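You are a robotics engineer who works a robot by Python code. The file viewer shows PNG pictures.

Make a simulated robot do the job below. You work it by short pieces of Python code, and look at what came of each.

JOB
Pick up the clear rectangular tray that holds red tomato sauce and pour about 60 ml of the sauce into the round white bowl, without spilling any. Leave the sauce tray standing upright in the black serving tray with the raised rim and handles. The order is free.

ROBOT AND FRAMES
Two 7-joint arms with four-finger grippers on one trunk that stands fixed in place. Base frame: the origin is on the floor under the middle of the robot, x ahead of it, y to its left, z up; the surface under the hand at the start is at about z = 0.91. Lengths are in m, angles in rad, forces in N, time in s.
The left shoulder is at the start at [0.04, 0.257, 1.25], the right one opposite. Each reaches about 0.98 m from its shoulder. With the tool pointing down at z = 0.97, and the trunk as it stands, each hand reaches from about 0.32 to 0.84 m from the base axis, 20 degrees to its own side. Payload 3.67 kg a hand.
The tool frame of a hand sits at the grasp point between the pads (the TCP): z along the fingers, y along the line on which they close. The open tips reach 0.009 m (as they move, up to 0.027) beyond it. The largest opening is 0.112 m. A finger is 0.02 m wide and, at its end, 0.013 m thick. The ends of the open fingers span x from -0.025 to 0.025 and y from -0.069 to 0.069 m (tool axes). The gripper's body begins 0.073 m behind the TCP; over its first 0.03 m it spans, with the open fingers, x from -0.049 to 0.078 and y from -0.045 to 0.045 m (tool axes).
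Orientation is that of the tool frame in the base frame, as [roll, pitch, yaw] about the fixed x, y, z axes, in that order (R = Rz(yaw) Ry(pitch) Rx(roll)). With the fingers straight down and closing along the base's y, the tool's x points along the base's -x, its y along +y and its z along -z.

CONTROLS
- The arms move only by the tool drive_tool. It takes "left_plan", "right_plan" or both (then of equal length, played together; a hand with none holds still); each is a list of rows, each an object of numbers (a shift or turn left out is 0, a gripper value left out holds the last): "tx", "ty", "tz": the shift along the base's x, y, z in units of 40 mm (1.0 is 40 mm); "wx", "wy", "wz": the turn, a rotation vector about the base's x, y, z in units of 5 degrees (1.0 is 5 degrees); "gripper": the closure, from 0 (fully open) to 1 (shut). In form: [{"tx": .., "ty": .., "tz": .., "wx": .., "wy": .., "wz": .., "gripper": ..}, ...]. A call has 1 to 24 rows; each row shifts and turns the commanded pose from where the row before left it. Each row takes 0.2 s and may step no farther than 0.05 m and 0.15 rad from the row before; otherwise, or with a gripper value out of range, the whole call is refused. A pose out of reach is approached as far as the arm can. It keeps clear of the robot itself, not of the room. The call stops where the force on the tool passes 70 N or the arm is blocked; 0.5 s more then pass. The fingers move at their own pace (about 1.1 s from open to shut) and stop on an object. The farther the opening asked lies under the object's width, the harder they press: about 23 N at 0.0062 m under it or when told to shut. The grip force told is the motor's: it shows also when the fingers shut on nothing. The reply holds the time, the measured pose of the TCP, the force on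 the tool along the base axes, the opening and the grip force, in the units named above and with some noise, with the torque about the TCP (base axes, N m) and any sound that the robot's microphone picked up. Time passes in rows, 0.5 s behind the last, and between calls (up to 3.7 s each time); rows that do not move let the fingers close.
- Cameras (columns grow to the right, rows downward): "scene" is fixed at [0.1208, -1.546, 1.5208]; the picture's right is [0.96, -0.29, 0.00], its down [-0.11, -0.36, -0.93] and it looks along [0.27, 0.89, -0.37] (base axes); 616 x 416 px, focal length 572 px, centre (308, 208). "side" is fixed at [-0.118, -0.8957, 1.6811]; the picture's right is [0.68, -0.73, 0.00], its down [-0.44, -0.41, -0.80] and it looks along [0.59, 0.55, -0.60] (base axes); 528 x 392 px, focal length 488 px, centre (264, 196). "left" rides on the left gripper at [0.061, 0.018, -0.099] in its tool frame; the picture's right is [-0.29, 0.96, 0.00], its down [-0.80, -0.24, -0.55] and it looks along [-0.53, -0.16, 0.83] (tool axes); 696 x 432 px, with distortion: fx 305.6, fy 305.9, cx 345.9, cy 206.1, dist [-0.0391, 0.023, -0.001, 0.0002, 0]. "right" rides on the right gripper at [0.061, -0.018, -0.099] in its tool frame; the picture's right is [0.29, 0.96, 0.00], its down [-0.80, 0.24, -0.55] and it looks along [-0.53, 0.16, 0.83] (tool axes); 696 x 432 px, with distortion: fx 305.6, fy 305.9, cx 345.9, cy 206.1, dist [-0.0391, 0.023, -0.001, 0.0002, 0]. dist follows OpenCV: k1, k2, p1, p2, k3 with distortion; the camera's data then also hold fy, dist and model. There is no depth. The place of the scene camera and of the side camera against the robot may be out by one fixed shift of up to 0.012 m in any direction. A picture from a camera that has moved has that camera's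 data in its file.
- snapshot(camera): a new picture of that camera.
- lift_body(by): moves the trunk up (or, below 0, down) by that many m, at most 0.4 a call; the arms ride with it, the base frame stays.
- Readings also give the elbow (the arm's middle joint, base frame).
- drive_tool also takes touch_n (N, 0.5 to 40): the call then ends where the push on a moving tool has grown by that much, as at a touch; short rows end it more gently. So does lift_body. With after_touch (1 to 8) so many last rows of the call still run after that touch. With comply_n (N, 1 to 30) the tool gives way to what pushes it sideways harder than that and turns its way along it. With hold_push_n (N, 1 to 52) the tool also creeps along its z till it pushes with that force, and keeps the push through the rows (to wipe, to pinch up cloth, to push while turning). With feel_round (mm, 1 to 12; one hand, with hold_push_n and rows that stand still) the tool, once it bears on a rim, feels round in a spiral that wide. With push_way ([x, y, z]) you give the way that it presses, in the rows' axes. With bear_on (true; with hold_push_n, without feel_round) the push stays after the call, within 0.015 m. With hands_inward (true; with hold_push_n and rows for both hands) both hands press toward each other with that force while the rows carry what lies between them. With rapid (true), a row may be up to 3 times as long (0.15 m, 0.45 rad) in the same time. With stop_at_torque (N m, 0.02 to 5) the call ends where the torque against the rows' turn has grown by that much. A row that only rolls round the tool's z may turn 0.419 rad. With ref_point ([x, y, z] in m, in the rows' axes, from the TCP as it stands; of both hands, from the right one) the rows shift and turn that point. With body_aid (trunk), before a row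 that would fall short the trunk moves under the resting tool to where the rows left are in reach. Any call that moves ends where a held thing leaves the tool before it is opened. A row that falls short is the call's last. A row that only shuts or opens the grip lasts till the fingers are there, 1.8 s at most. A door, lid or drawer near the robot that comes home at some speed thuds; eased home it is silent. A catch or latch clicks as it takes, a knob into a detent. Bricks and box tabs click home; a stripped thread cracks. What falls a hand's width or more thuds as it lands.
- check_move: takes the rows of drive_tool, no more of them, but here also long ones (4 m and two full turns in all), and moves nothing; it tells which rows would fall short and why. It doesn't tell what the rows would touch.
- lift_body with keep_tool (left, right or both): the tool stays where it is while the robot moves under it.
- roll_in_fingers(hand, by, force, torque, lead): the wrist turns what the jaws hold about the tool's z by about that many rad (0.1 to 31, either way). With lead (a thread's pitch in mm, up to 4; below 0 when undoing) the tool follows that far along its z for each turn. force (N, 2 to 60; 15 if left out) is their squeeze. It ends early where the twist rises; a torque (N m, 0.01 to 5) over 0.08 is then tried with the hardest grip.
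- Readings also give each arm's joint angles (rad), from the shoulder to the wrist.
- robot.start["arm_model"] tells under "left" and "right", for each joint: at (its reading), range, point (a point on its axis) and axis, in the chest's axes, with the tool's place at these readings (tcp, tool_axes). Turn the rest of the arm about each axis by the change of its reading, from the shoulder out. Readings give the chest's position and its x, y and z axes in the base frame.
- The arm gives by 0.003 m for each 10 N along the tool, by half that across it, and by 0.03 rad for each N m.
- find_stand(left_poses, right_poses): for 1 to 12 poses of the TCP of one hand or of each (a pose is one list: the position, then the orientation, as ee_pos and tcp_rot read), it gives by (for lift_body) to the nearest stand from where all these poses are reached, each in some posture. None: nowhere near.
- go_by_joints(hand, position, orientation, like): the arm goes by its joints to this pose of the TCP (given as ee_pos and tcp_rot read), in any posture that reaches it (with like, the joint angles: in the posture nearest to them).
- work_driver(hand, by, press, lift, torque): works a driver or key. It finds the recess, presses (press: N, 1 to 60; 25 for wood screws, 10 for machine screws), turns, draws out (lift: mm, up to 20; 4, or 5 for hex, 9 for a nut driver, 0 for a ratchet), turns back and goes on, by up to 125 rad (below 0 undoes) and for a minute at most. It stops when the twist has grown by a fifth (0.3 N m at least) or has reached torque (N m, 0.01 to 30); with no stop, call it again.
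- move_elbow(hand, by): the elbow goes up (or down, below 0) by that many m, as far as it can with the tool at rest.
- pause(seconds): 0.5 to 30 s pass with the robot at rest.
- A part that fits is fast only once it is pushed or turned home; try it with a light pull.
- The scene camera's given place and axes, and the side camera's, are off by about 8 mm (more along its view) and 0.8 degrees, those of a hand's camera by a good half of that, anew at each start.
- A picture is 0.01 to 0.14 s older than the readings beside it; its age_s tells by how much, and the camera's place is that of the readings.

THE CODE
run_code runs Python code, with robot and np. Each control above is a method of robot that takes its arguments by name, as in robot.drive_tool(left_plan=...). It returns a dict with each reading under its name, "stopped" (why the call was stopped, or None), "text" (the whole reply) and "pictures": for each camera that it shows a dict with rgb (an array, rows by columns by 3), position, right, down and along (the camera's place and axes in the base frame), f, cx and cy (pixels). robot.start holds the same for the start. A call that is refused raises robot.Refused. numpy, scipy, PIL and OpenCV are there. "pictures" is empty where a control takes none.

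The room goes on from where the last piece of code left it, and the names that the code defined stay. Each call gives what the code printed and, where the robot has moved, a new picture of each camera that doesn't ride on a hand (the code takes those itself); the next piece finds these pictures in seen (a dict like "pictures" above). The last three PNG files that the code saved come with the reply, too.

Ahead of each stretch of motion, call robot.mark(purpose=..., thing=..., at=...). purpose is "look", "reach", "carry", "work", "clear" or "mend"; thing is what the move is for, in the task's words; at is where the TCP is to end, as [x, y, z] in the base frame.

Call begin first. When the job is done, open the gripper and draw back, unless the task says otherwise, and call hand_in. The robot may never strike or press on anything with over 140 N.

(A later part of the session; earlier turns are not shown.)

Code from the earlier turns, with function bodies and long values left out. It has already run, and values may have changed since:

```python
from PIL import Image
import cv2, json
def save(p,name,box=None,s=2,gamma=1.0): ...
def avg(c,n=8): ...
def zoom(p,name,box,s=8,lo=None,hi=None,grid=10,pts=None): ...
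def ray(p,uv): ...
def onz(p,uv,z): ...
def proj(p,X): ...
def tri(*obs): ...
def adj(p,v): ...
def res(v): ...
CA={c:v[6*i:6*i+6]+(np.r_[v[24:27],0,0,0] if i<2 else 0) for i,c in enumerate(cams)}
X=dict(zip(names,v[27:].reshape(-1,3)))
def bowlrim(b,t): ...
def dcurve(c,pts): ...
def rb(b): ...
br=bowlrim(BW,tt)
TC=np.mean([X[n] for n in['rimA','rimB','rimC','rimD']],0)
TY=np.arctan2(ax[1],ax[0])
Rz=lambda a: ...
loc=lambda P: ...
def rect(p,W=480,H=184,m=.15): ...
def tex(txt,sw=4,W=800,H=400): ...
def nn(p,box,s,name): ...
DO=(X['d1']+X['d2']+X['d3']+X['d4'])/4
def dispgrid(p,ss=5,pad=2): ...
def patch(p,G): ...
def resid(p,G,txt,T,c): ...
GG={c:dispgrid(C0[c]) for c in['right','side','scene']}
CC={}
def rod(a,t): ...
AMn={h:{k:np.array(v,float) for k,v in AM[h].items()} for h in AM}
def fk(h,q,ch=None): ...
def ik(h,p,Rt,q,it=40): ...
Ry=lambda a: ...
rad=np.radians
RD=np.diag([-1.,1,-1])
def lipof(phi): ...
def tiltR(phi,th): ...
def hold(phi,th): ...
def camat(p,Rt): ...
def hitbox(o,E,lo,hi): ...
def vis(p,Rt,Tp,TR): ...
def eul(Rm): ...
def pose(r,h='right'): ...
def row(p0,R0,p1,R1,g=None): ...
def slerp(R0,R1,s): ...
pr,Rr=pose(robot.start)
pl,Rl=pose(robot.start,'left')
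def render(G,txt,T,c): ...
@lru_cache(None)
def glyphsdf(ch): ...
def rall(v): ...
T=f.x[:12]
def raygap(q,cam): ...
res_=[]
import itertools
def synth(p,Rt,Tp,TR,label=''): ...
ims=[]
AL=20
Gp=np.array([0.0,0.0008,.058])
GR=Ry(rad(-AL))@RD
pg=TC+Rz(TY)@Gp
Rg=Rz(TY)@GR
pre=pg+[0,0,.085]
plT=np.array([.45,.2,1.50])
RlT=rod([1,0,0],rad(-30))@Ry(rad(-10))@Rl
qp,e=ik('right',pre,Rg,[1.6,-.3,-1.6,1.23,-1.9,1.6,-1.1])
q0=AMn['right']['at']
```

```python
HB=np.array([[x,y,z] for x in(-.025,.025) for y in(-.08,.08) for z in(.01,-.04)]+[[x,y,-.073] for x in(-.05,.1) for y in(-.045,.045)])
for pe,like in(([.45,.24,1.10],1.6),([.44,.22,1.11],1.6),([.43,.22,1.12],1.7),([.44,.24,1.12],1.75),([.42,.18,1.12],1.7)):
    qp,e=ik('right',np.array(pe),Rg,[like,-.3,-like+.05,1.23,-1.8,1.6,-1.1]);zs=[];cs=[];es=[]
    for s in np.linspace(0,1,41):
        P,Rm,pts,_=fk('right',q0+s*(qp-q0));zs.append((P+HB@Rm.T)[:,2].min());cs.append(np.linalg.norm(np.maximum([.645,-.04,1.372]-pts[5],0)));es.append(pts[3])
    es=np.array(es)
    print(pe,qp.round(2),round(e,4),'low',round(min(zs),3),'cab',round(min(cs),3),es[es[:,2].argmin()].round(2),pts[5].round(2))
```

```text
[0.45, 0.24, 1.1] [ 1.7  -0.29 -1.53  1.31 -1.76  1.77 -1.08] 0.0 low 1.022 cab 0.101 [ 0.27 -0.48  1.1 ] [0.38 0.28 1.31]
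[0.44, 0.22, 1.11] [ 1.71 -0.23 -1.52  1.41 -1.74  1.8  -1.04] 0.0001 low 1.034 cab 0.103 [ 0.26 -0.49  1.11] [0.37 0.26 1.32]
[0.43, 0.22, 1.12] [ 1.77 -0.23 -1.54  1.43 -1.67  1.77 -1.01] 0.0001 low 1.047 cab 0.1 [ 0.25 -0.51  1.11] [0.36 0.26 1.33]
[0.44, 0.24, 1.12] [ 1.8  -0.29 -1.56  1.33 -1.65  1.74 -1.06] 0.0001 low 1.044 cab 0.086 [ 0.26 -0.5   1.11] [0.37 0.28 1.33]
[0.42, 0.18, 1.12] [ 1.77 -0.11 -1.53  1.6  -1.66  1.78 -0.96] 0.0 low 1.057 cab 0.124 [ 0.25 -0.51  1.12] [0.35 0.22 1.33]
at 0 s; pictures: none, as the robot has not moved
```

```python
def ease(n):
    t=np.arange(1,n+1)/n;return .5-.5*np.cos(np.pi*t)
def rows(p0,R0,poses,g=None):
    o=[]
    for i,(p,Rm) in enumerate(poses):
        o.append(row(p0,R0,p,Rm,None if g is None else (g[i] if hasattr(g,'__len__') else g)));p0,R0=p,Rm
    return o
def line(p0,R0,p1,R1,n):return [(p0+s*(p1-p0),slerp(R0,R1,s)) for s in ease(n)]
robot.mark(purpose='clear',thing='left hand out of the way to the sauce tray',at=plT.tolist())
r=robot.drive_tool(left_plan=rows(pl,Rl,line(pl,Rl,plT,RlT,9)));print(r['text'])
if r['stopped'] is None and np.linalg.norm(np.array(r['left_ee_pos'])-plT)<.02:
    pe=np.array([.425,.19,1.12]);qp,e=ik('right',pe,Rg,[1.77,-.13,-1.53,1.55,-1.66,1.78,-.96])
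    robot.mark(purpose='reach',thing='clear tray with tomato sauce',at=pg.tolist())
    r=robot.go_by_joints(hand='right',position=pe.tolist(),orientation=eul(Rg).tolist(),like=qp.tolist());print(r['text'])
    H1=avg('right',4);save(H1,'r.png',gamma=.8)
```

```text
time_s: 2.9
left_ee_pos: [0.4497, 0.2001, 1.5016]
left_tcp_rot: [-2.615, 0.148, -3.054]
left_ft_force: [-0.1, -0.5, -0.2]
left_wrist_torque: [0.0, 0.01, 0.01]
left_grip_width: 0.112
left_gripper_force: 0.1
left_joint angles: [2.155, 0.904, -1.175, 1.578, 2.227, -1.838, 1.096]
left_elbow: [0.2339, 0.5145, 1.3943]
right_ee_pos: [0.4089, -0.3685, 1.1933]
right_tcp_rot: [3.139, -0.001, -3.139]
right_ft_force: [-0.6, 0.5, -0.4]
right_wrist_torque: [-0.01, 0.03, -0.01]
right_grip_width: 0.1119
right_gripper_force: 0.1
right_joint angles: [0.014, 1.922, 0.3, 2.149, -1.105, 1.623, -2.499]
right_elbow: [0.0697, -0.5845, 1.3821]
left joints allow a turn about the tool's z of: [4.189, -2.094]
trunk travel left (down, up): [-0.371, 0.142]
chest position: [0.0045, -0.0014, 1.2498]
chest axes: [[1.0, 0.0, -0.0034], [0.0, 1.0, 0.0004], [0.0034, -0.0004, 1.0]]
time_s: 11.5
left_ee_pos: [0.449, 0.2037, 1.5012]
left_tcp_rot: [-2.614, 0.148, -3.054]
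left_ft_force: [0.6, 0.6, 0.1]
left_wrist_torque: [0.0, -0.03, 0.01]
left_grip_width: 0.112
left_gripper_force: 0.0
left_joint angles: [2.171, 0.904, -1.192, 1.58, 2.236, -1.833, 1.096]
left_elbow: [0.2321, 0.5117, 1.3949]
right_ee_pos: [0.4252, 0.1885, 1.119]
right_tcp_rot: [-3.141, 0.351, 2.65]
right_ft_force: [0.4, -0.8, 0.1]
right_wrist_torque: [-0.02, 0.02, -0.02]
right_grip_width: 0.1119
right_gripper_force: 0.1
right_joint angles: [1.78, -0.136, -1.539, 1.567, -1.655, 1.778, -0.972]
right_elbow: [0.3764, -0.1776, 1.3253]
trunk travel left (down, up): [-0.371, 0.142]
chest position: [0.0058, 0.0017, 1.2501]
chest axes: [[1.0, 0.0, -0.0042], [0.0, 1.0, -0.0022], [0.0042, 0.0022, 1.0]]
at 12 s; pictures: scene, side, r.png
```

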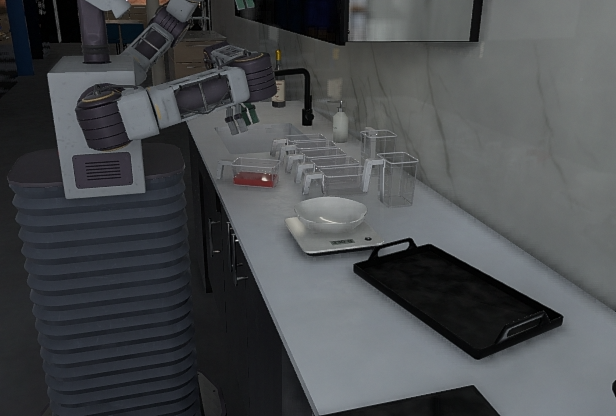

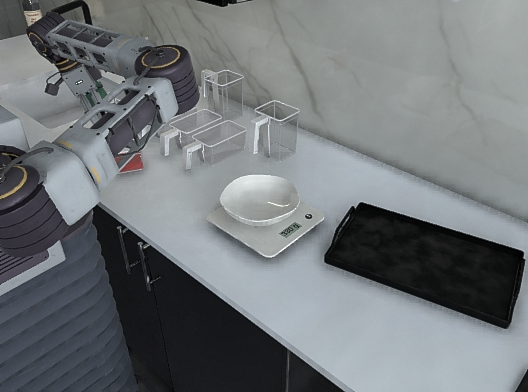

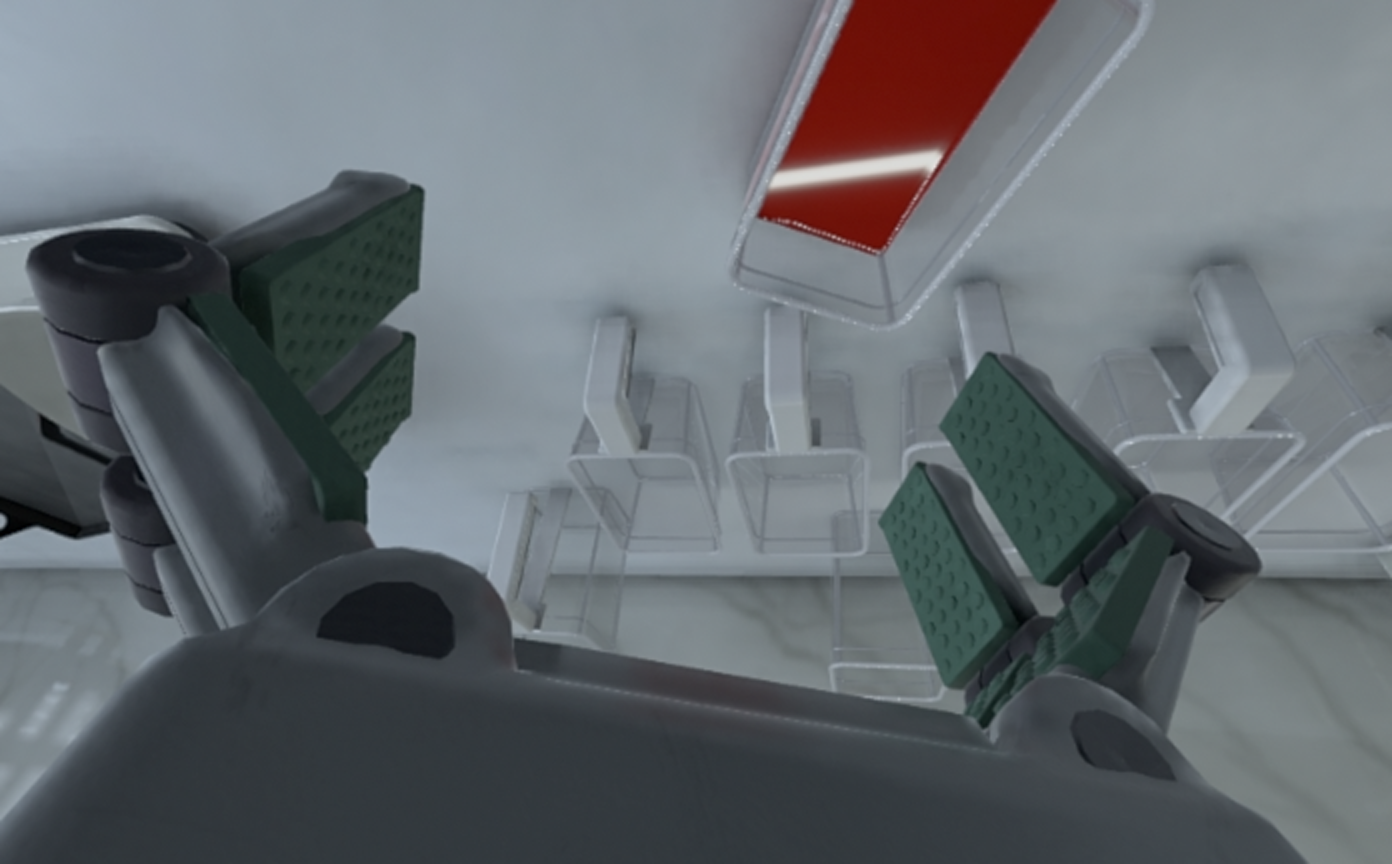

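```python
def hadj(p,Rt):
    M=Rt@Rr.T;return adj(p,np.r_[M@CA['right'][:3],M@CA['right'][3:]])
p1,R1=pose(r);Ha=hadj(H1,R1)
for uv in[(842,0),(790,120),(737,245),(770,296),(860,322),(930,293),(1030,168),(1125,52),(1147,5)]:
    uv=(np.array(uv)+.5)/2-.5;print(uv,loc(onz(Ha,uv,.9785)),loc(onz(H1,uv,.9785)))
def bez(P,s):
    P=[np.array(x,float) for x in P]
    while len(P)>1:P=[a+s*(b-a) for a,b in zip(P,P[1:])]
    return P[0]
path=[(bez([p1,pg+[-.02,.0108,.12],pg+[-.018,.0097,.06],pg],s),slerp(R1,Rg,s)) for s in ease(12)]
print(np.array([loc(p) for p,_ in path]))
print(robot.check_move(right_plan=rows(p1,R1,path))['text'])
# pad tip corners in the tool frame
c0_=hadj(H1,R1)
for uv,y in[((424,186),-.056),((419,289),-.056),((414,334),-.056),((411,416),-.056),((986,353),.056),((940,427),.056),((917,463),.056),((879,523),.056),((272,283),-.056),((1105,515),.056)]:
    o,d=ray(c0_,(np.array(uv)+.5)/2-.5);o=(o-p1)@R1;d=d@R1;print((o+d*(y-o[1])/d[1]))
```

```text
[420.75  -0.25] [-0.0407 -0.0462  0.0693] [-0.0393 -0.0458  0.0693]
[394.75  59.75] [-0.0013 -0.0461  0.0693] [-0.0001 -0.046   0.0693]
[368.25 122.25] [ 0.056  -0.0456  0.0693] [ 0.057  -0.0458  0.0693]
[384.75 147.75] [ 0.0773 -0.0219  0.0693] [ 0.0785 -0.0223  0.0693]
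[429.75 160.75] [0.0767 0.0233 0.0693] [0.0782 0.0227 0.0693]
[464.75 146.25] [0.0496 0.0429 0.0693] [0.0513 0.0423 0.0693]
[514.75  83.75] [-0.0141  0.0422  0.0693] [-0.0122  0.0421  0.0693]
[562.25  25.75] [-0.0555  0.0423  0.0693] [-0.0534  0.0424  0.0693]
[573.25   2.25] [-0.0673  0.0379  0.0693] [-0.0652  0.0381  0.0693]
[[-0.0115 -0.0675  0.2082]
 [-0.0131 -0.0576  0.203 ]
 [-0.0152 -0.0439  0.1941]
 [-0.0171 -0.0295  0.1811]
 [-0.018  -0.0171  0.1643]
 [-0.0176 -0.0082  0.1445]
 [-0.0155 -0.0029  0.1233]
 [-0.012  -0.0003  0.1026]
 [-0.0078  0.0006  0.0843]
 [-0.0039  0.0008  0.07  ]
 [-0.001   0.0008  0.0611]
 [-0.      0.0008  0.058 ]]
every row is in reach
[ 0.0207 -0.056   0.0128]
[-0.0003 -0.056   0.0138]
[-0.01   -0.056   0.0126]
[-0.032  -0.056   0.0138]
[0.0222 0.056  0.0083]
[0.0035 0.056  0.0079]
[-0.0068  0.056   0.0079]
[-0.0258  0.056   0.0076]
[ 0.0211 -0.056  -0.0348]
[ 0.0202  0.056  -0.0369]
at 12 s; pictures: scene, side
```

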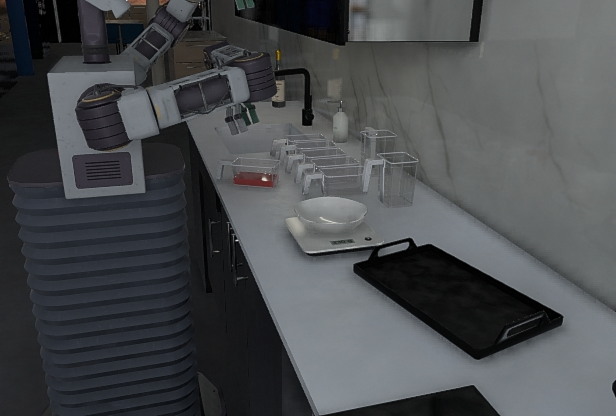

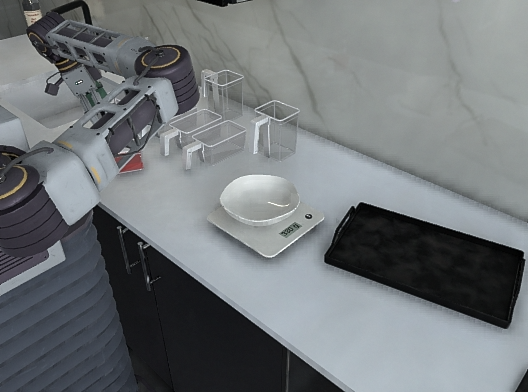

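```python
Gp=np.array([0.001,-0.002,.063]);pg=TC+Rz(TY)@Gp
path=[(bez([p1,pg+[-.02,.0108,.115],pg+[-.018,.0097,.06],pg],s),slerp(R1,Rg,s)) for s in ease(13)]
robot.mark(purpose='reach',thing='clear tray with tomato sauce',at=pg.tolist())
r=robot.drive_tool(right_plan=rows(p1,R1,path))
def show(r):
    print(r['stopped'],'|',' | '.join(l for l in r['text'].split('\n') if not l.startswith(('left','chest','trunk'))))
show(r);p1,R1=pose(r);print(loc(p1))
if r['stopped'] is None and np.linalg.norm(p1-pg)<.004 and np.linalg.norm(r['right_ft_force'])<3:
    r=robot.drive_tool(right_plan=[{'gripper':g} for g in(.1,.17,.22,.27,.32,.32)]);show(r)
H2=avg('right',4);save(H2,'r.png',gamma=.8)
```

```text
None | time_s: 14.4 | right_ee_pos: [0.469, 0.2448, 0.9729] | right_tcp_rot: [3.141, 0.348, 2.646] | right_ft_force: [0.2, 0.4, -0.9] | right_wrist_torque: [-0.01, 0.01, -0.01] | right_grip_width: 0.1119 | right_gripper_force: 0.1 | right_joint angles: [1.62, -0.326, -1.78, 1.258, -1.765, 1.541, -1.042] | right_elbow: [0.3627, -0.1122, 1.2606] | right joints allow a turn about the tool's z of: [4.189, -1.92]
[ 0.0008 -0.0007  0.0637]
None | time_s: 16.6 | right_ee_pos: [0.4684, 0.246, 0.9726] | right_tcp_rot: [-3.139, 0.344, 2.645] | right_ft_force: [-0.3, -1.0, -1.0] | right_mean force: [-0.04, -0.17, 0.12] | right_wrist_torque: [-0.16, -0.08, -0.02] | right_grip_width: 0.087 | right_gripper_force: 22.4 | right_joint angles: [1.62, -0.328, -1.778, 1.25, -1.761, 1.545, -1.045] | right_elbow: [0.3649, -0.1141, 1.2579] | right joints allow a turn about the tool's z of: [4.189, -1.92]
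at 17 s; pictures: scene, side, r.png
```

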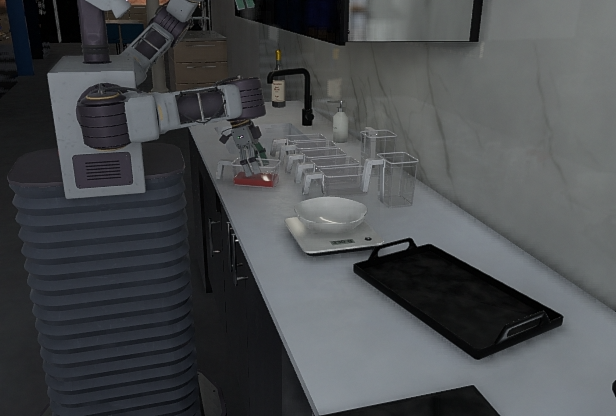

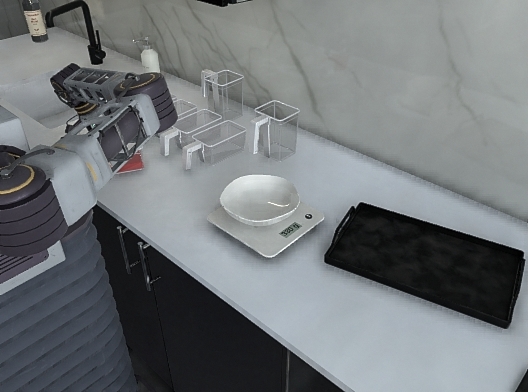

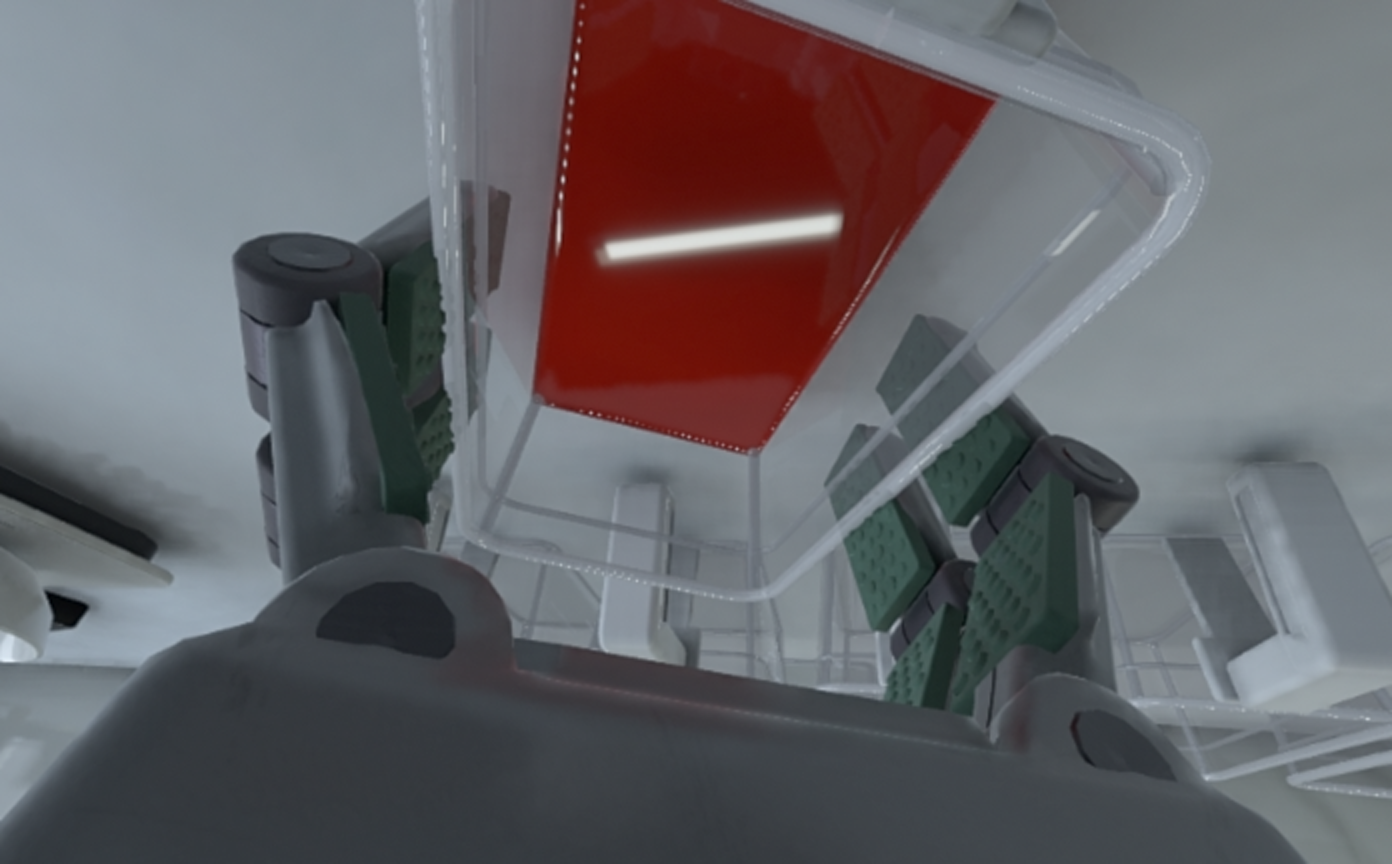

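```python
p1,R1=pose(r);Ha=hadj(H2,R1)
for uv in[(437,20),(452,300),(463,510),(476,538),(520,556),(720,594),(800,564),(1100,292),(1100,112),(850,25)]:
    print(uv,loc(onz(Ha,(np.array(uv)+.5)/2-.5,.978)))
for uv in[(533,400),(760,456),(575,2),(996,100)]:print('sauce',uv,loc(onz(Ha,(np.array(uv)+.5)/2-.5,.9325)))
Gp=np.array([-.001,0,loc(p1)[2]]);GR=Rz(-TY)@R1
def hand_from(lp,psi,phi,th):
    TR=Rz(rad(psi))@tiltR(rad(phi),rad(th));Tp=np.array(lp)-TR@lipof(rad(phi));return Tp+TR@Gp,TR@GR,Tp,TR
DP=DO+np.array([[x,y,0] for x in(-.025,-.013,-.003,.008) for y in(.009,-.005)])
for phi,ths in((-50,(31,36,41)),(-55,(32,37,42)),(-60,(34,39,44))):
  for psi in(15,22):
    for lp in([.56,-.24,1.04],[.555,-.23,1.04],[.565,-.25,1.04]):
      s=''
      for th in ths:
        p,Rt,Tp,TR=hand_from(lp,psi,phi,th);c=camat(p,Rt);uv=proj(c,DP);o=c['position']
        ins=max(cv2.pointPolygonTest(proj(c,br).astype(np.float32),tuple(map(float,u)),True) for u in uv)
        s+=f' | u {uv[:,0].min():.0f}-{uv[:,0].max():.0f} v {uv[:,1].min():.0f}-{uv[:,1].max():.0f} hid {ins:.1f}'
      print(phi,psi,lp,s)
```

```text
(437, 20) [-0.0559 -0.0454  0.0688]
(452, 300) [-0.0134 -0.045   0.0688]
(463, 510) [ 0.0638 -0.0447  0.0688]
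(476, 538) [ 0.0801 -0.0414  0.0688]
(520, 556) [ 0.0864 -0.0286  0.0688]
(720, 594) [0.0832 0.0322 0.0688]
(800, 564) [0.0516 0.0444 0.0688]
(1100, 292) [-0.0499  0.0444  0.0688]
(1100, 112) [-0.0698  0.0256  0.0688]
(850, 25) [-0.069  -0.0036  0.0688]
sauce (533, 400) [ 0.0722 -0.0376  0.0233]
sauce (760, 456) [0.0717 0.039  0.0233]
sauce (575, 2) [-0.044  -0.039   0.0233]
sauce (996, 100) [-0.0524  0.0365  0.0233]
-50 15 [0.56, -0.24, 1.04]  | u 58-91 v 112-166 hid 18.9 | u 43-78 v 123-178 hid 17.5 | u 28-64 v 135-190 hid 16.0
-50 15 [0.555, -0.23, 1.04]  | u 36-69 v 114-168 hid 25.0 | u 19-55 v 126-181 hid 24.0 | u 2-40 v 139-195 hid 22.8
-50 15 [0.565, -0.25, 1.04]  | u 79-112 v 110-163 hid 13.3 | u 66-100 v 121-174 hid 11.9 | u 52-87 v 132-186 hid 10.1
-50 22 [0.56, -0.24, 1.04]  | u 56-98 v 95-152 hid 12.2 | u 41-85 v 106-163 hid 11.3 | u 25-72 v 117-176 hid 10.2
-50 22 [0.555, -0.23, 1.04]  | u 31-75 v 95-153 hid 18.1 | u 14-61 v 106-165 hid 17.5 | u -3-46 v 118-178 hid 16.7
-50 22 [0.565, -0.25, 1.04]  | u 79-120 v 96-151 hid 6.9 | u 65-108 v 106-162 hid 5.9 | u 51-95 v 116-173 hid 4.6
-55 15 [0.56, -0.24, 1.04]  | u 45-78 v 111-166 hid 17.5 | u 28-63 v 122-178 hid 15.8 | u 10-47 v 135-191 hid 13.8
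-55 15 [0.555, -0.23, 1.04]  | u 19-55 v 114-169 hid 24.0 | u -0-38 v 126-182 hid 22.7 | u -21-21 v 139-197 hid 21.1
-55 15 [0.565, -0.25, 1.04]  | u 67-100 v 109-162 hid 11.7 | u 52-86 v 119-174 hid 9.8 | u 36-72 v 130-186 hid 7.5
-55 22 [0.56, -0.24, 1.04]  | u 41-85 v 93-151 hid 10.3 | u 24-70 v 104-163 hid 8.9 | u 6-54 v 115-176 hid 7.2
-55 22 [0.555, -0.23, 1.04]  | u 15-60 v 93-153 hid 16.6 | u -4-43 v 104-166 hid 15.5 | u -25-27 v 116-179 hid 14.2
-55 22 [0.565, -0.25, 1.04]  | u 66-108 v 94-150 hid 4.7 | u 50-94 v 104-161 hid 3.3 | u 34-80 v 114-173 hid 1.4
-60 15 [0.56, -0.24, 1.04]  | u 24-61 v 112-168 hid 15.5 | u 4-44 v 124-181 hid 13.3 | u -17-27 v 136-194 hid 10.6
-60 15 [0.555, -0.23, 1.04]  | u -4-37 v 115-172 hid 22.6 | u -27-19 v 128-186 hid 20.8 | u -51-1 v 142-201 hid 18.5
-60 15 [0.565, -0.25, 1.04]  | u 51-84 v 109-163 hid 9.3 | u 33-68 v 119-175 hid 6.9 | u 14-52 v 131-188 hid 4.0
-60 22 [0.56, -0.24, 1.04]  | u 22-67 v 93-153 hid 7.7 | u 3-50 v 104-166 hid 5.7 | u -18-32 v 116-179 hid 3.2
-60 22 [0.555, -0.23, 1.04]  | u -6-40 v 93-155 hid 14.4 | u -29-21 v 105-169 hid 12.8 | u -53-2 v 118-183 hid 10.6
-60 22 [0.565, -0.25, 1.04]  | u 49-92 v 93-151 hid 1.9 | u 31-76 v 103-162 hid -0.3 | u 13-60 v 114-175 hid -2.8
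at 17 s; pictures: none, as the robot has not moved
```

```python
Gp=np.array([-.004,0,.062])
PHI,PSI=-58,23;LX=np.array([.558,-.252])
pts=[[u,v,0] for u in np.linspace(-.068,.068,28) for v in np.linspace(-.038,.038,16)]+[[u,v,.003] for u in(-.137,-.122) for v in(-.011,.011)]
TP=np.array(pts);FP=np.array([[x,y,z] for x in(-.026,.026) for y,z in((-.058,.02),(-.068,-.03),(.058,.02))]+[[x,-.05,-.073] for x in(-.05,.1)])
rr,aa=np.meshgrid(np.linspace(0,.098,40),np.linspace(0,2*np.pi,120));BS=np.c_[(.57+rr*np.cos(aa)).ravel(),(-.228+rr*np.sin(aa)).ravel(),(.942+.047*(rr/.096).clip(0,1)**2).ravel()]
from scipy.spatial import cKDTree
kd=cKDTree(BS)
def clear(p,Rt):
    TR=Rt@GR.T;Tp=p-TR@Gp;return kd.query(np.vstack([Tp+TP@TR.T,p+FP@Rt.T]))[0].min()
lipz=lambda th:np.interp(th,[0,10,20,30,34,50],[1.085,1.07,1.052,1.037,1.034,1.034])
for th in(0,10,20,25,30,34,38,42,46):
    p,Rt,_,_=hand_from(np.r_[LX,lipz(th)],PSI,PHI,th);c=camat(p,Rt);uv=proj(c,DP)
    print(th,hold(rad(PHI),rad(th)),round(clear(p,Rt),3),p,uv.min(0).round(),uv.max(0).round(),round(max(cv2.pointPolygonTest(proj(c,br).astype(np.float32),tuple(map(float,u)),True) for u in uv),1))
def sm(x):x=np.clip(x,0,1);return x*x*(3-2*x)
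pA,RA,_,_=hand_from(np.r_[LX,lipz(14)],PSI,PHI,14)
carry=[]
for s in ease(24):
    p=bez([p1,p1+[0,0,.11],p1+[0,-.06,.135],pA+[0,.1,.02],pA],s)
    Rt=Rz(TY+(rad(PSI)-TY)*sm((s-.12)/.88))@tiltR(rad(PHI),rad(14*sm((s-.7)/.3)))@GR
    carry.append((p,Rt))
print(np.array([np.r_[p,clear(p,Rt)] for p,Rt in carry]))
print(robot.check_move(right_plan=rows(p1,R1,carry))['text'])
KC=np.mean([X[k] for k in['k1','k2','k3','k4']],0);KY=np.arctan2(*(X['k2']-X['k1']+X['k3']-X['k4'])[1::-1]);print(KC,np.degrees(KY))
FY=rad(-45);TF=np.r_[KC[:2],.913]+Rz(KY)@[0,.04,0]+Rz(FY)@[.025,0,0];pF=TF+Rz(FY)@Gp;RF=Rz(FY)@GR
print(pF,((TF+TP@Rz(FY).T-KC)@Rz(KY)).min(0),((TF+TP@Rz(FY).T-KC)@Rz(KY)).max(0))
allp=carry[3::4]+[hand_from(np.r_[LX,lipz(t)],PSI,PHI,t)[:2] for t in(25,35,48,30,10)]+[(pF+[0,0,.1],RF),(pF,RF)]
print(robot.check_move(right_plan=rows(p1,R1,allp))['text'])
```

```text
0 711.182 0.026 [ 0.4755 -0.2436  1.077 ] [187.  25.] [220.  72.] 5.7
10 569.332 0.019 [ 0.4752 -0.2435  1.0747] [146.  49.] [180.  97.] 4.7
20 427.132 0.01 [ 0.4768 -0.2446  1.0692] [105.  77.] [143. 128.] 2.6
25 352.998 0.007 [ 0.4783 -0.2456  1.0678] [86. 91.] [126. 143.] 1.2
30 276.274 0.004 [ 0.4801 -0.2469  1.0663] [ 68. 106.] [110. 159.] -0.6
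34 218.485 0.006 [ 0.4819 -0.2482  1.0679] [ 54. 115.] [ 98. 171.] -2.0
38 168.281 0.009 [ 0.484  -0.2496  1.0723] [ 42. 123.] [ 87. 180.] -3.3
42 126.818 0.012 [ 0.4863 -0.2512  1.0765] [ 29. 132.] [ 75. 189.] -5.0
46 94.247 0.016 [ 0.4889 -0.253   1.0805] [ 15. 141.] [ 64. 199.] -6.9
[[ 0.4684  0.246   0.9745  0.3215]
 [ 0.4684  0.2459  0.9799  0.3201]
 [ 0.4684  0.2454  0.9886  0.3178]
 [ 0.4684  0.2441  0.9998  0.3146]
 [ 0.4684  0.2413  1.0128  0.3099]
 [ 0.4685  0.236   1.0267  0.3033]
 [ 0.4686  0.227   1.0405  0.2942]
 [ 0.4688  0.2132  1.0535  0.2816]
 [ 0.4691  0.1935  1.065   0.2646]
 [ 0.4695  0.1672  1.0746  0.2426]
 [ 0.47    0.1344  1.0819  0.2154]
 [ 0.4707  0.0954  1.087   0.1834]
 [ 0.4714  0.0518  1.0898  0.1479]
 [ 0.4722  0.0055  1.0908  0.1105]
 [ 0.473  -0.0413  1.0902  0.0742]
 [ 0.4737 -0.0861  1.0885  0.044 ]
 [ 0.4744 -0.1267  1.086   0.0308]
 [ 0.4749 -0.1616  1.0832  0.0275]
 [ 0.4752 -0.1898  1.0803  0.0253]
 [ 0.4755 -0.2114  1.0777  0.0219]
 [ 0.4756 -0.2267  1.0755  0.0192]
 [ 0.4756 -0.2366  1.0739  0.0169]
 [ 0.4756 -0.242   1.0729  0.0156]
 [ 0.4756 -0.2438  1.0726  0.0153]]
every row is in reach
[ 0.717  -0.5994  0.9284] 13.210708307845612
[ 0.7227 -0.5754  0.975 ] [-0.0684 -0.0591 -0.0154] [ 0.0813  0.141  -0.0124]
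every row is in reach
at 17 s; pictures: scene, side
```

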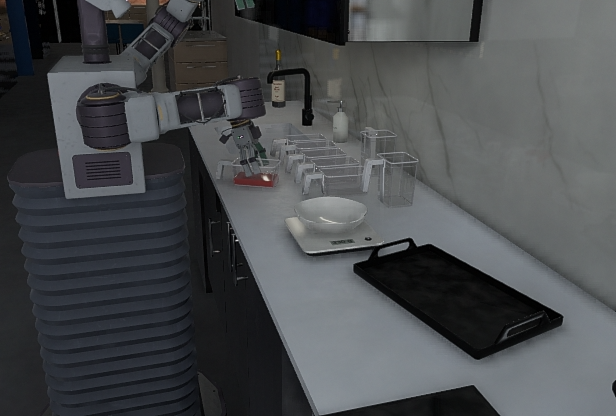

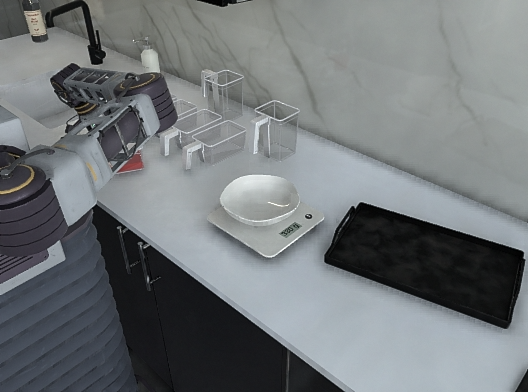

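```python
lipz=lambda th:np.interp(th,[0,10,20,30,34,38,42,50],[1.085,1.072,1.058,1.047,1.043,1.039,1.037,1.037])
pA,RA,_,_=hand_from(np.r_[LX,lipz(14)],PSI,PHI,14)
carry=[(bez([p1,p1+[0,0,.11],p1+[0,-.06,.135],pA+[0,.1,.02],pA],s),Rz(TY+(rad(PSI)-TY)*sm((s-.12)/.88))@tiltR(rad(PHI),rad(14*sm((s-.7)/.3)))@GR) for s in ease(24)]
robot.mark(purpose='carry',thing='sauce tray to the white bowl',at=pA.tolist())
r=robot.drive_tool(right_plan=rows(p1,R1,carry));show(r)
def state(r):
    p,Rt=pose(r);TR=Rt@GR.T;Tp=p-TR@Gp;n=TR[2];th=np.arccos(n[2]);ph=np.arctan2(-n[1],-n[0])
    print('tilt %.2f dir %.1f holds %.0f lip'%(np.degrees(th),np.degrees(ph),hold(ph,th)),Tp+TR@lipof(rad(PHI)),'clear %.3f'%clear(p,Rt))
state(r)
def look(n=3):
    global HH,SS,DD
    HH=hadj(avg('right',n),pose(r)[1]);SS=adj(avg('scene',n),CA['scene']);DD=adj(avg('side',n),CA['side'])
    save(HH,'r.png',gamma=.8);zoom(SS,'s.png',(240,130,400,260),7)
    Image.fromarray(np.vstack([rect(HH,m=.5),rect(DD,m=.5),rect(SS,m=.5)])).save('d.png')
    for c,p in(('side',DD),('scene',SS)):print(c,sorted((round(float(resid(p,GG[c],str(k),T,CC[c]).std()),2),k) for k in range(325,420))[:4])
look()
```

```text
None | time_s: 22.4 | right_ee_pos: [0.4758, -0.2448, 1.0772] | right_tcp_rot: [2.935, 0.21, -2.803] | right_ft_force: [-0.1, 0.0, -2.9] | right_wrist_torque: [-0.01, -0.05, -0.02] | right_grip_width: 0.087 | right_gripper_force: 21.5 | right_joint angles: [1.71, 1.304, -1.609, 2.178, -1.415, 1.342, -2.634] | right_elbow: [0.1645, -0.5868, 1.2658] | right joints allow a turn about the tool's z of: [5.585, -0.349]
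tilt 13.84 dir -58.1 holds 515 lip [ 0.5581 -0.2534  1.0677] clear 0.020
side [(28.46, 330), (28.63, 336), (28.82, 335), (28.85, 338)]
scene [(3.78, 330), (4.36, 335), (4.37, 339), (4.4, 336)]
at 22 s; pictures: scene, side, r.png, s.png, d.png
```

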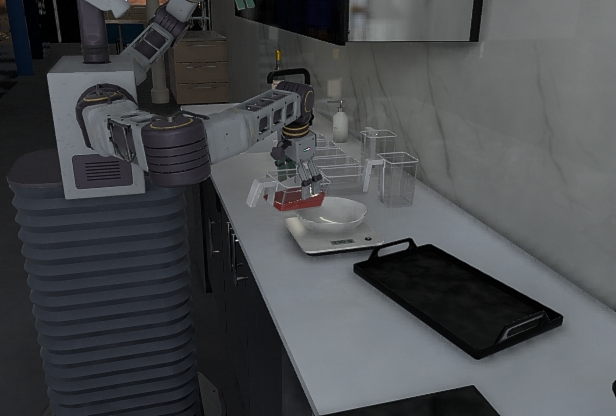

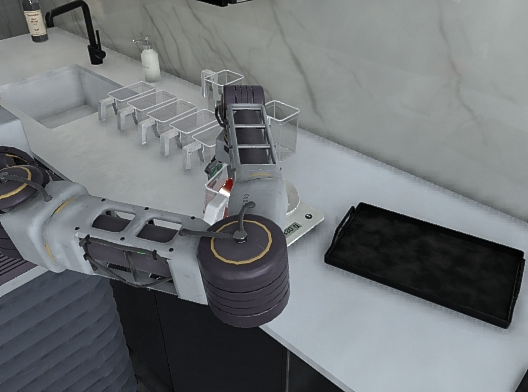

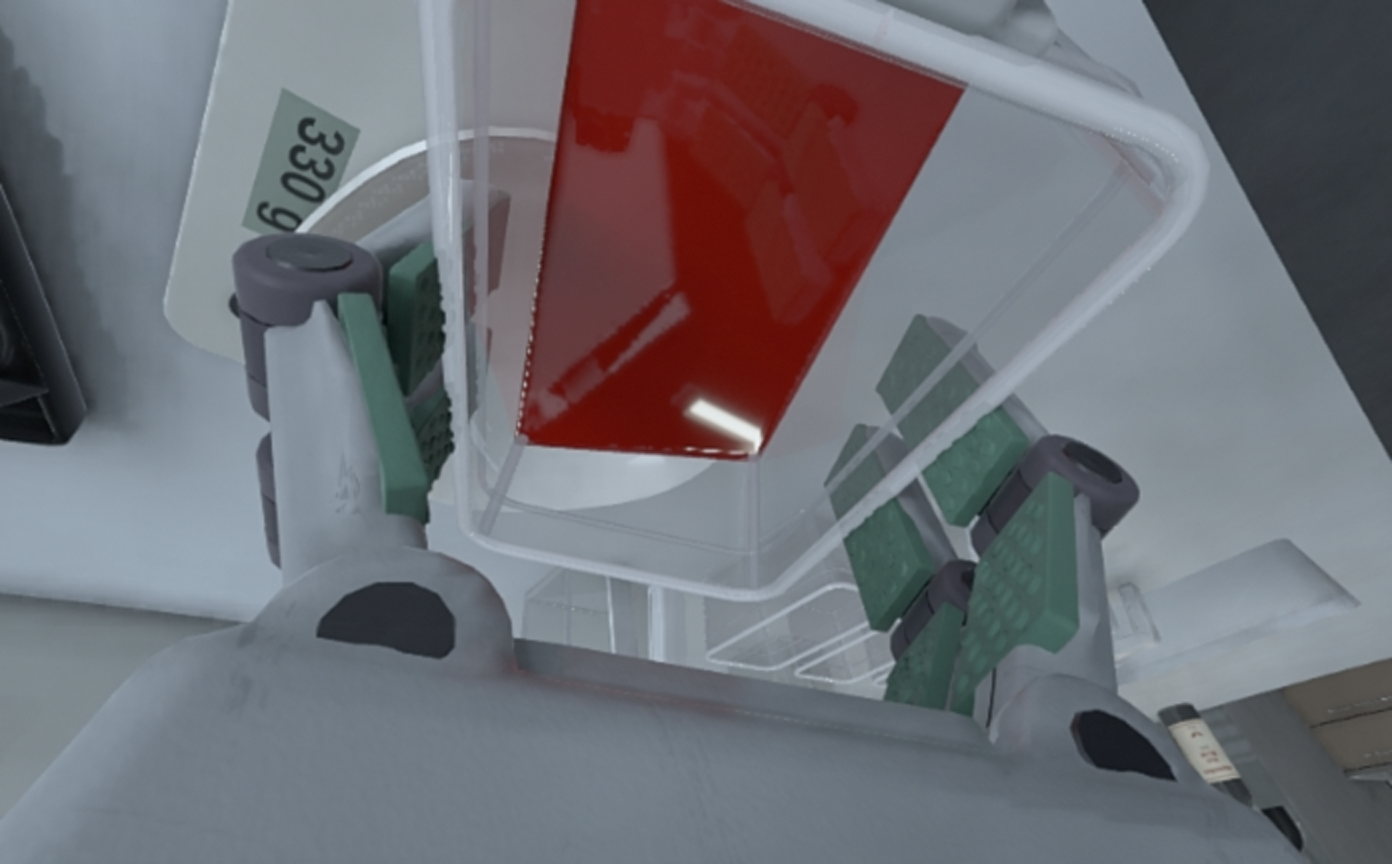

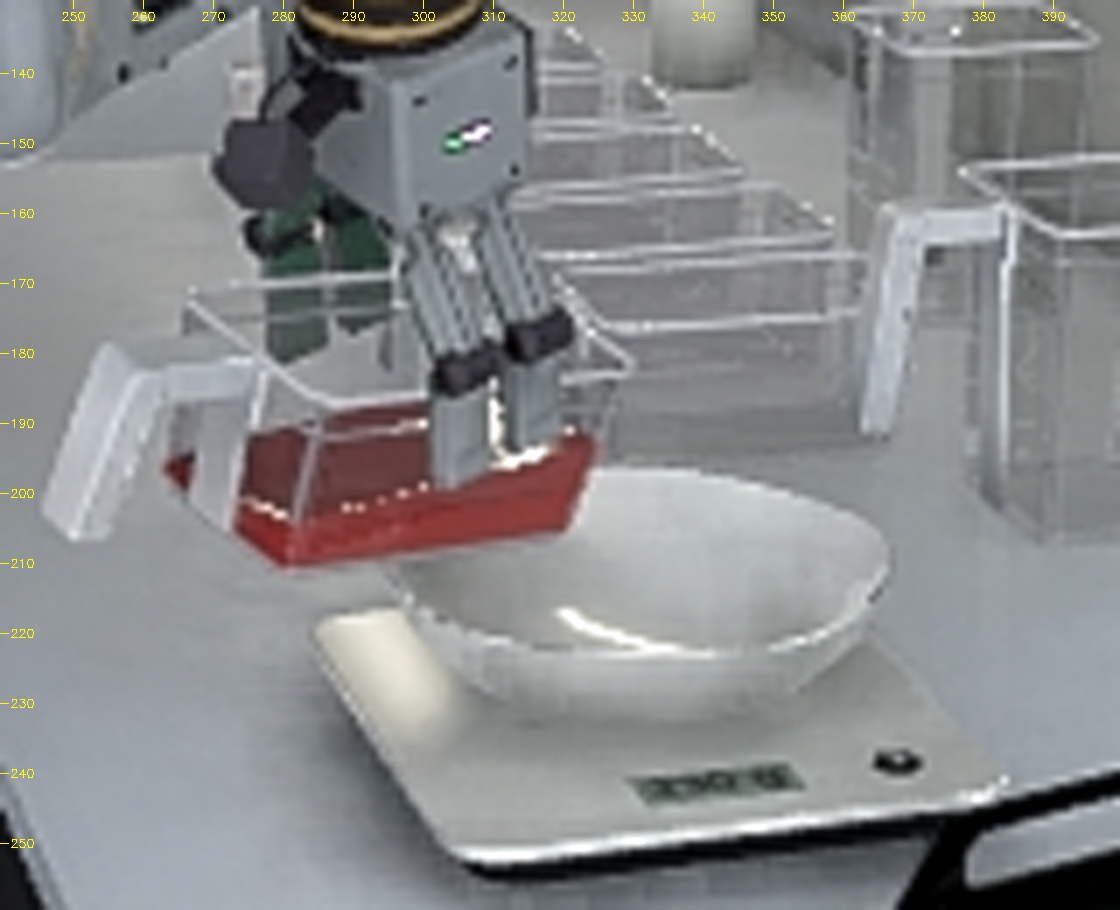

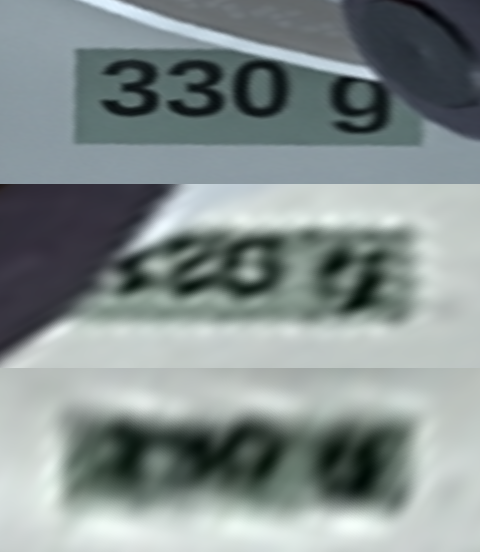

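```python
TH=14
def tilt_to(th1,n,still=0):
    global TH,r
    P=[hand_from(np.r_[LX,lipz(t)],PSI,PHI,t)[:2] for t in np.r_[TH,TH+(th1-TH)*ease(n)]]
    r=robot.drive_tool(right_plan=rows(*P[0],P[1:])+[{'tx':0.}]*still);TH=th1;show(r);state(r)
robot.mark(purpose='work',thing='pour about 60 ml of tomato sauce into the white bowl',at=hand_from(np.r_[LX,lipz(40)],PSI,PHI,40)[0].tolist())
tilt_to(35.5,16)
look()
```

```text
None | time_s: 26.1 | right_ee_pos: [0.4814, -0.2505, 1.0784] | right_tcp_rot: [2.63, -0.017, -2.834] | right_ft_force: [0.2, 0.1, -3.1] | right_wrist_torque: [-0.01, -0.04, 0.0] | right_grip_width: 0.087 | right_gripper_force: 22.8 | right_joint angles: [1.696, 1.243, -1.649, 1.929, -1.038, 1.422, -2.794] | right_elbow: [0.1818, -0.5763, 1.2646] | right joints allow a turn about the tool's z of: [5.934, -0.175]
tilt 35.53 dir -57.8 holds 198 lip [ 0.5566 -0.2543  1.0428] clear 0.014
side [(48.99, 388), (49.02, 386), (49.03, 389), (49.11, 368)]
scene [(3.75, 330), (4.32, 335), (4.35, 339), (4.36, 336)]
at 27 s; pictures: scene, side, r.png, s.png, d.png
```

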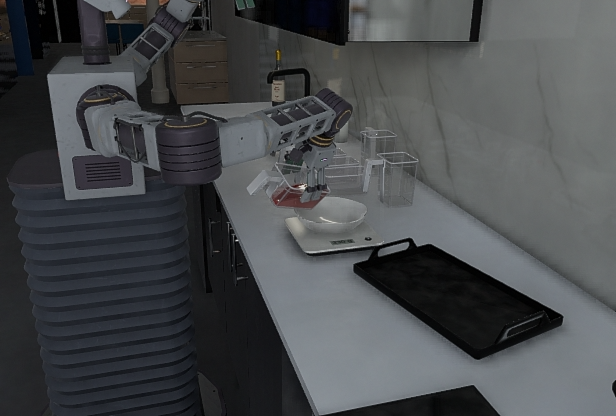

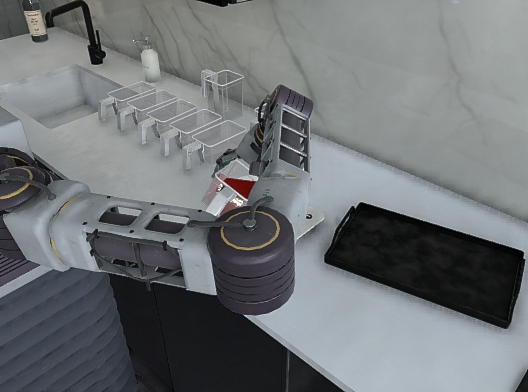

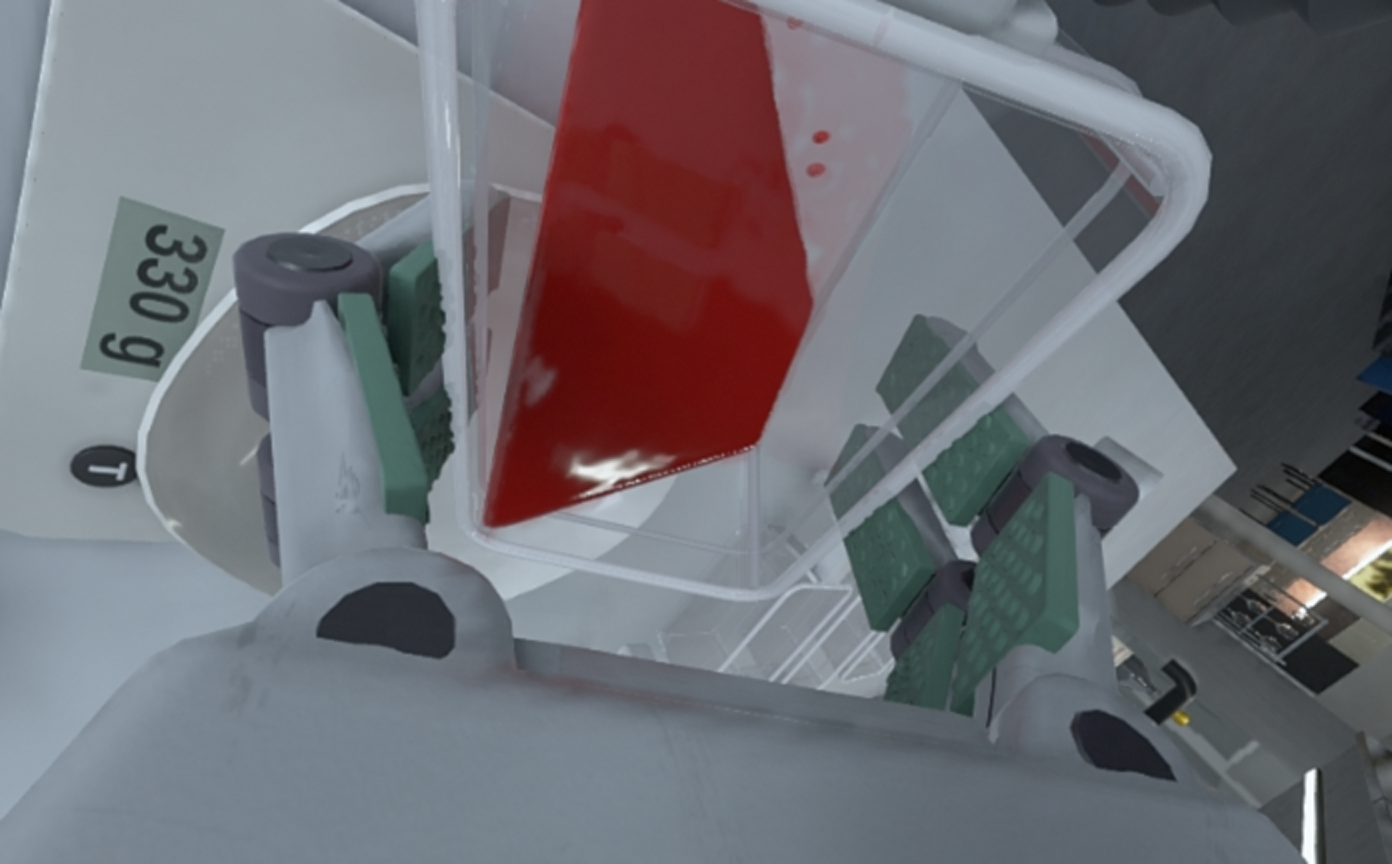

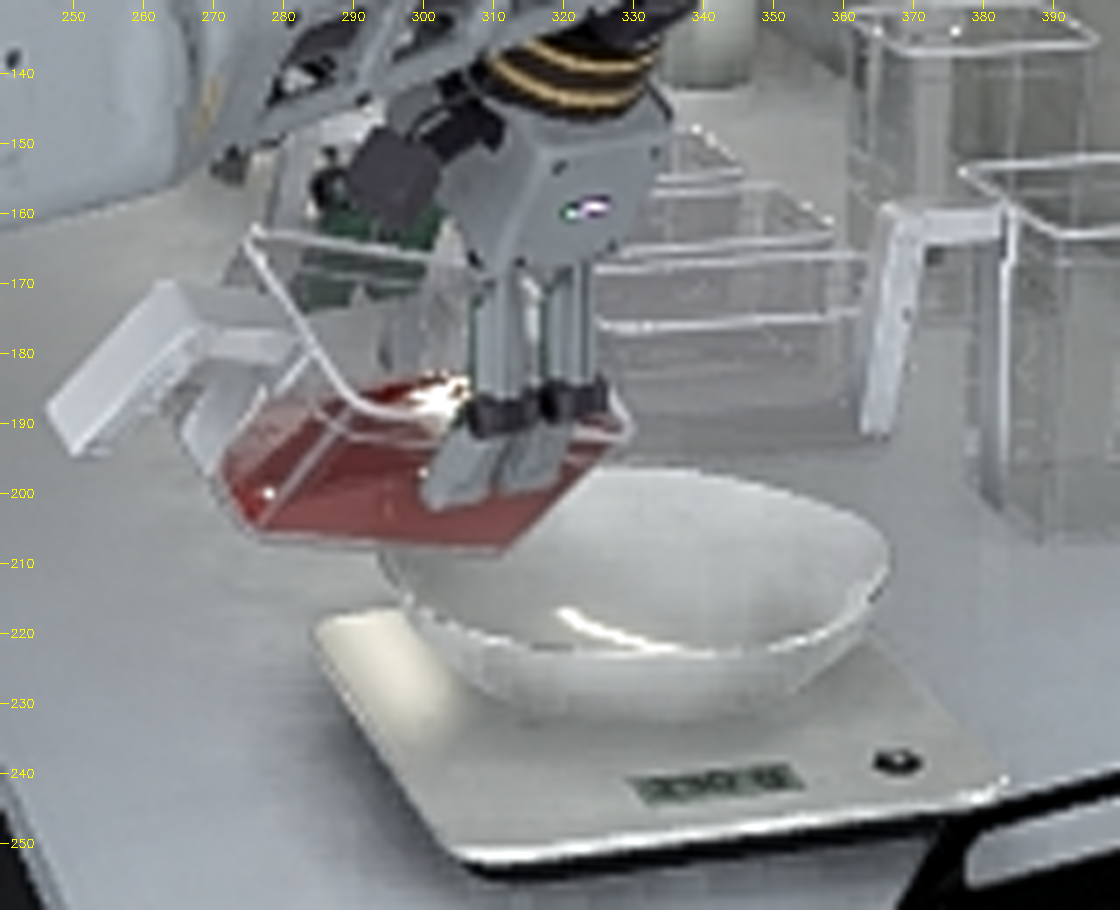

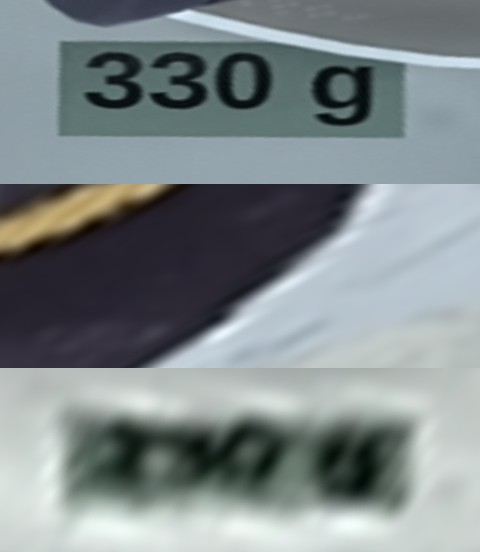

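```python
tilt_to(40,8,still=4)
look(1)
```

```text
None | time_s: 29.5 | right_ee_pos: [0.4842, -0.2516, 1.0804] | right_tcp_rot: [2.572, -0.062, -2.83] | right_ft_force: [-0.1, 0.2, -2.6] | right_mean force: [-0.14, 0.49, -2.98] | right_wrist_torque: [-0.05, -0.03, -0.02] | right_grip_width: 0.087 | right_gripper_force: 21.9 | right_joint angles: [1.676, 1.223, -1.644, 1.871, -0.972, 1.45, -2.82] | right_elbow: [0.19, -0.5778, 1.2626] | right joints allow a turn about the tool's z of: [5.934, -0.175]
tilt 39.73 dir -57.8 holds 149 lip [ 0.5572 -0.2537  1.0402] clear 0.016
side [(44.33, 371), (44.36, 377), (44.52, 411), (44.58, 417)]
scene [(3.59, 341), (5.02, 342), (5.04, 361), (5.12, 381)]
at 31 s; pictures: scene, side, r.png, s.png, d.png
```

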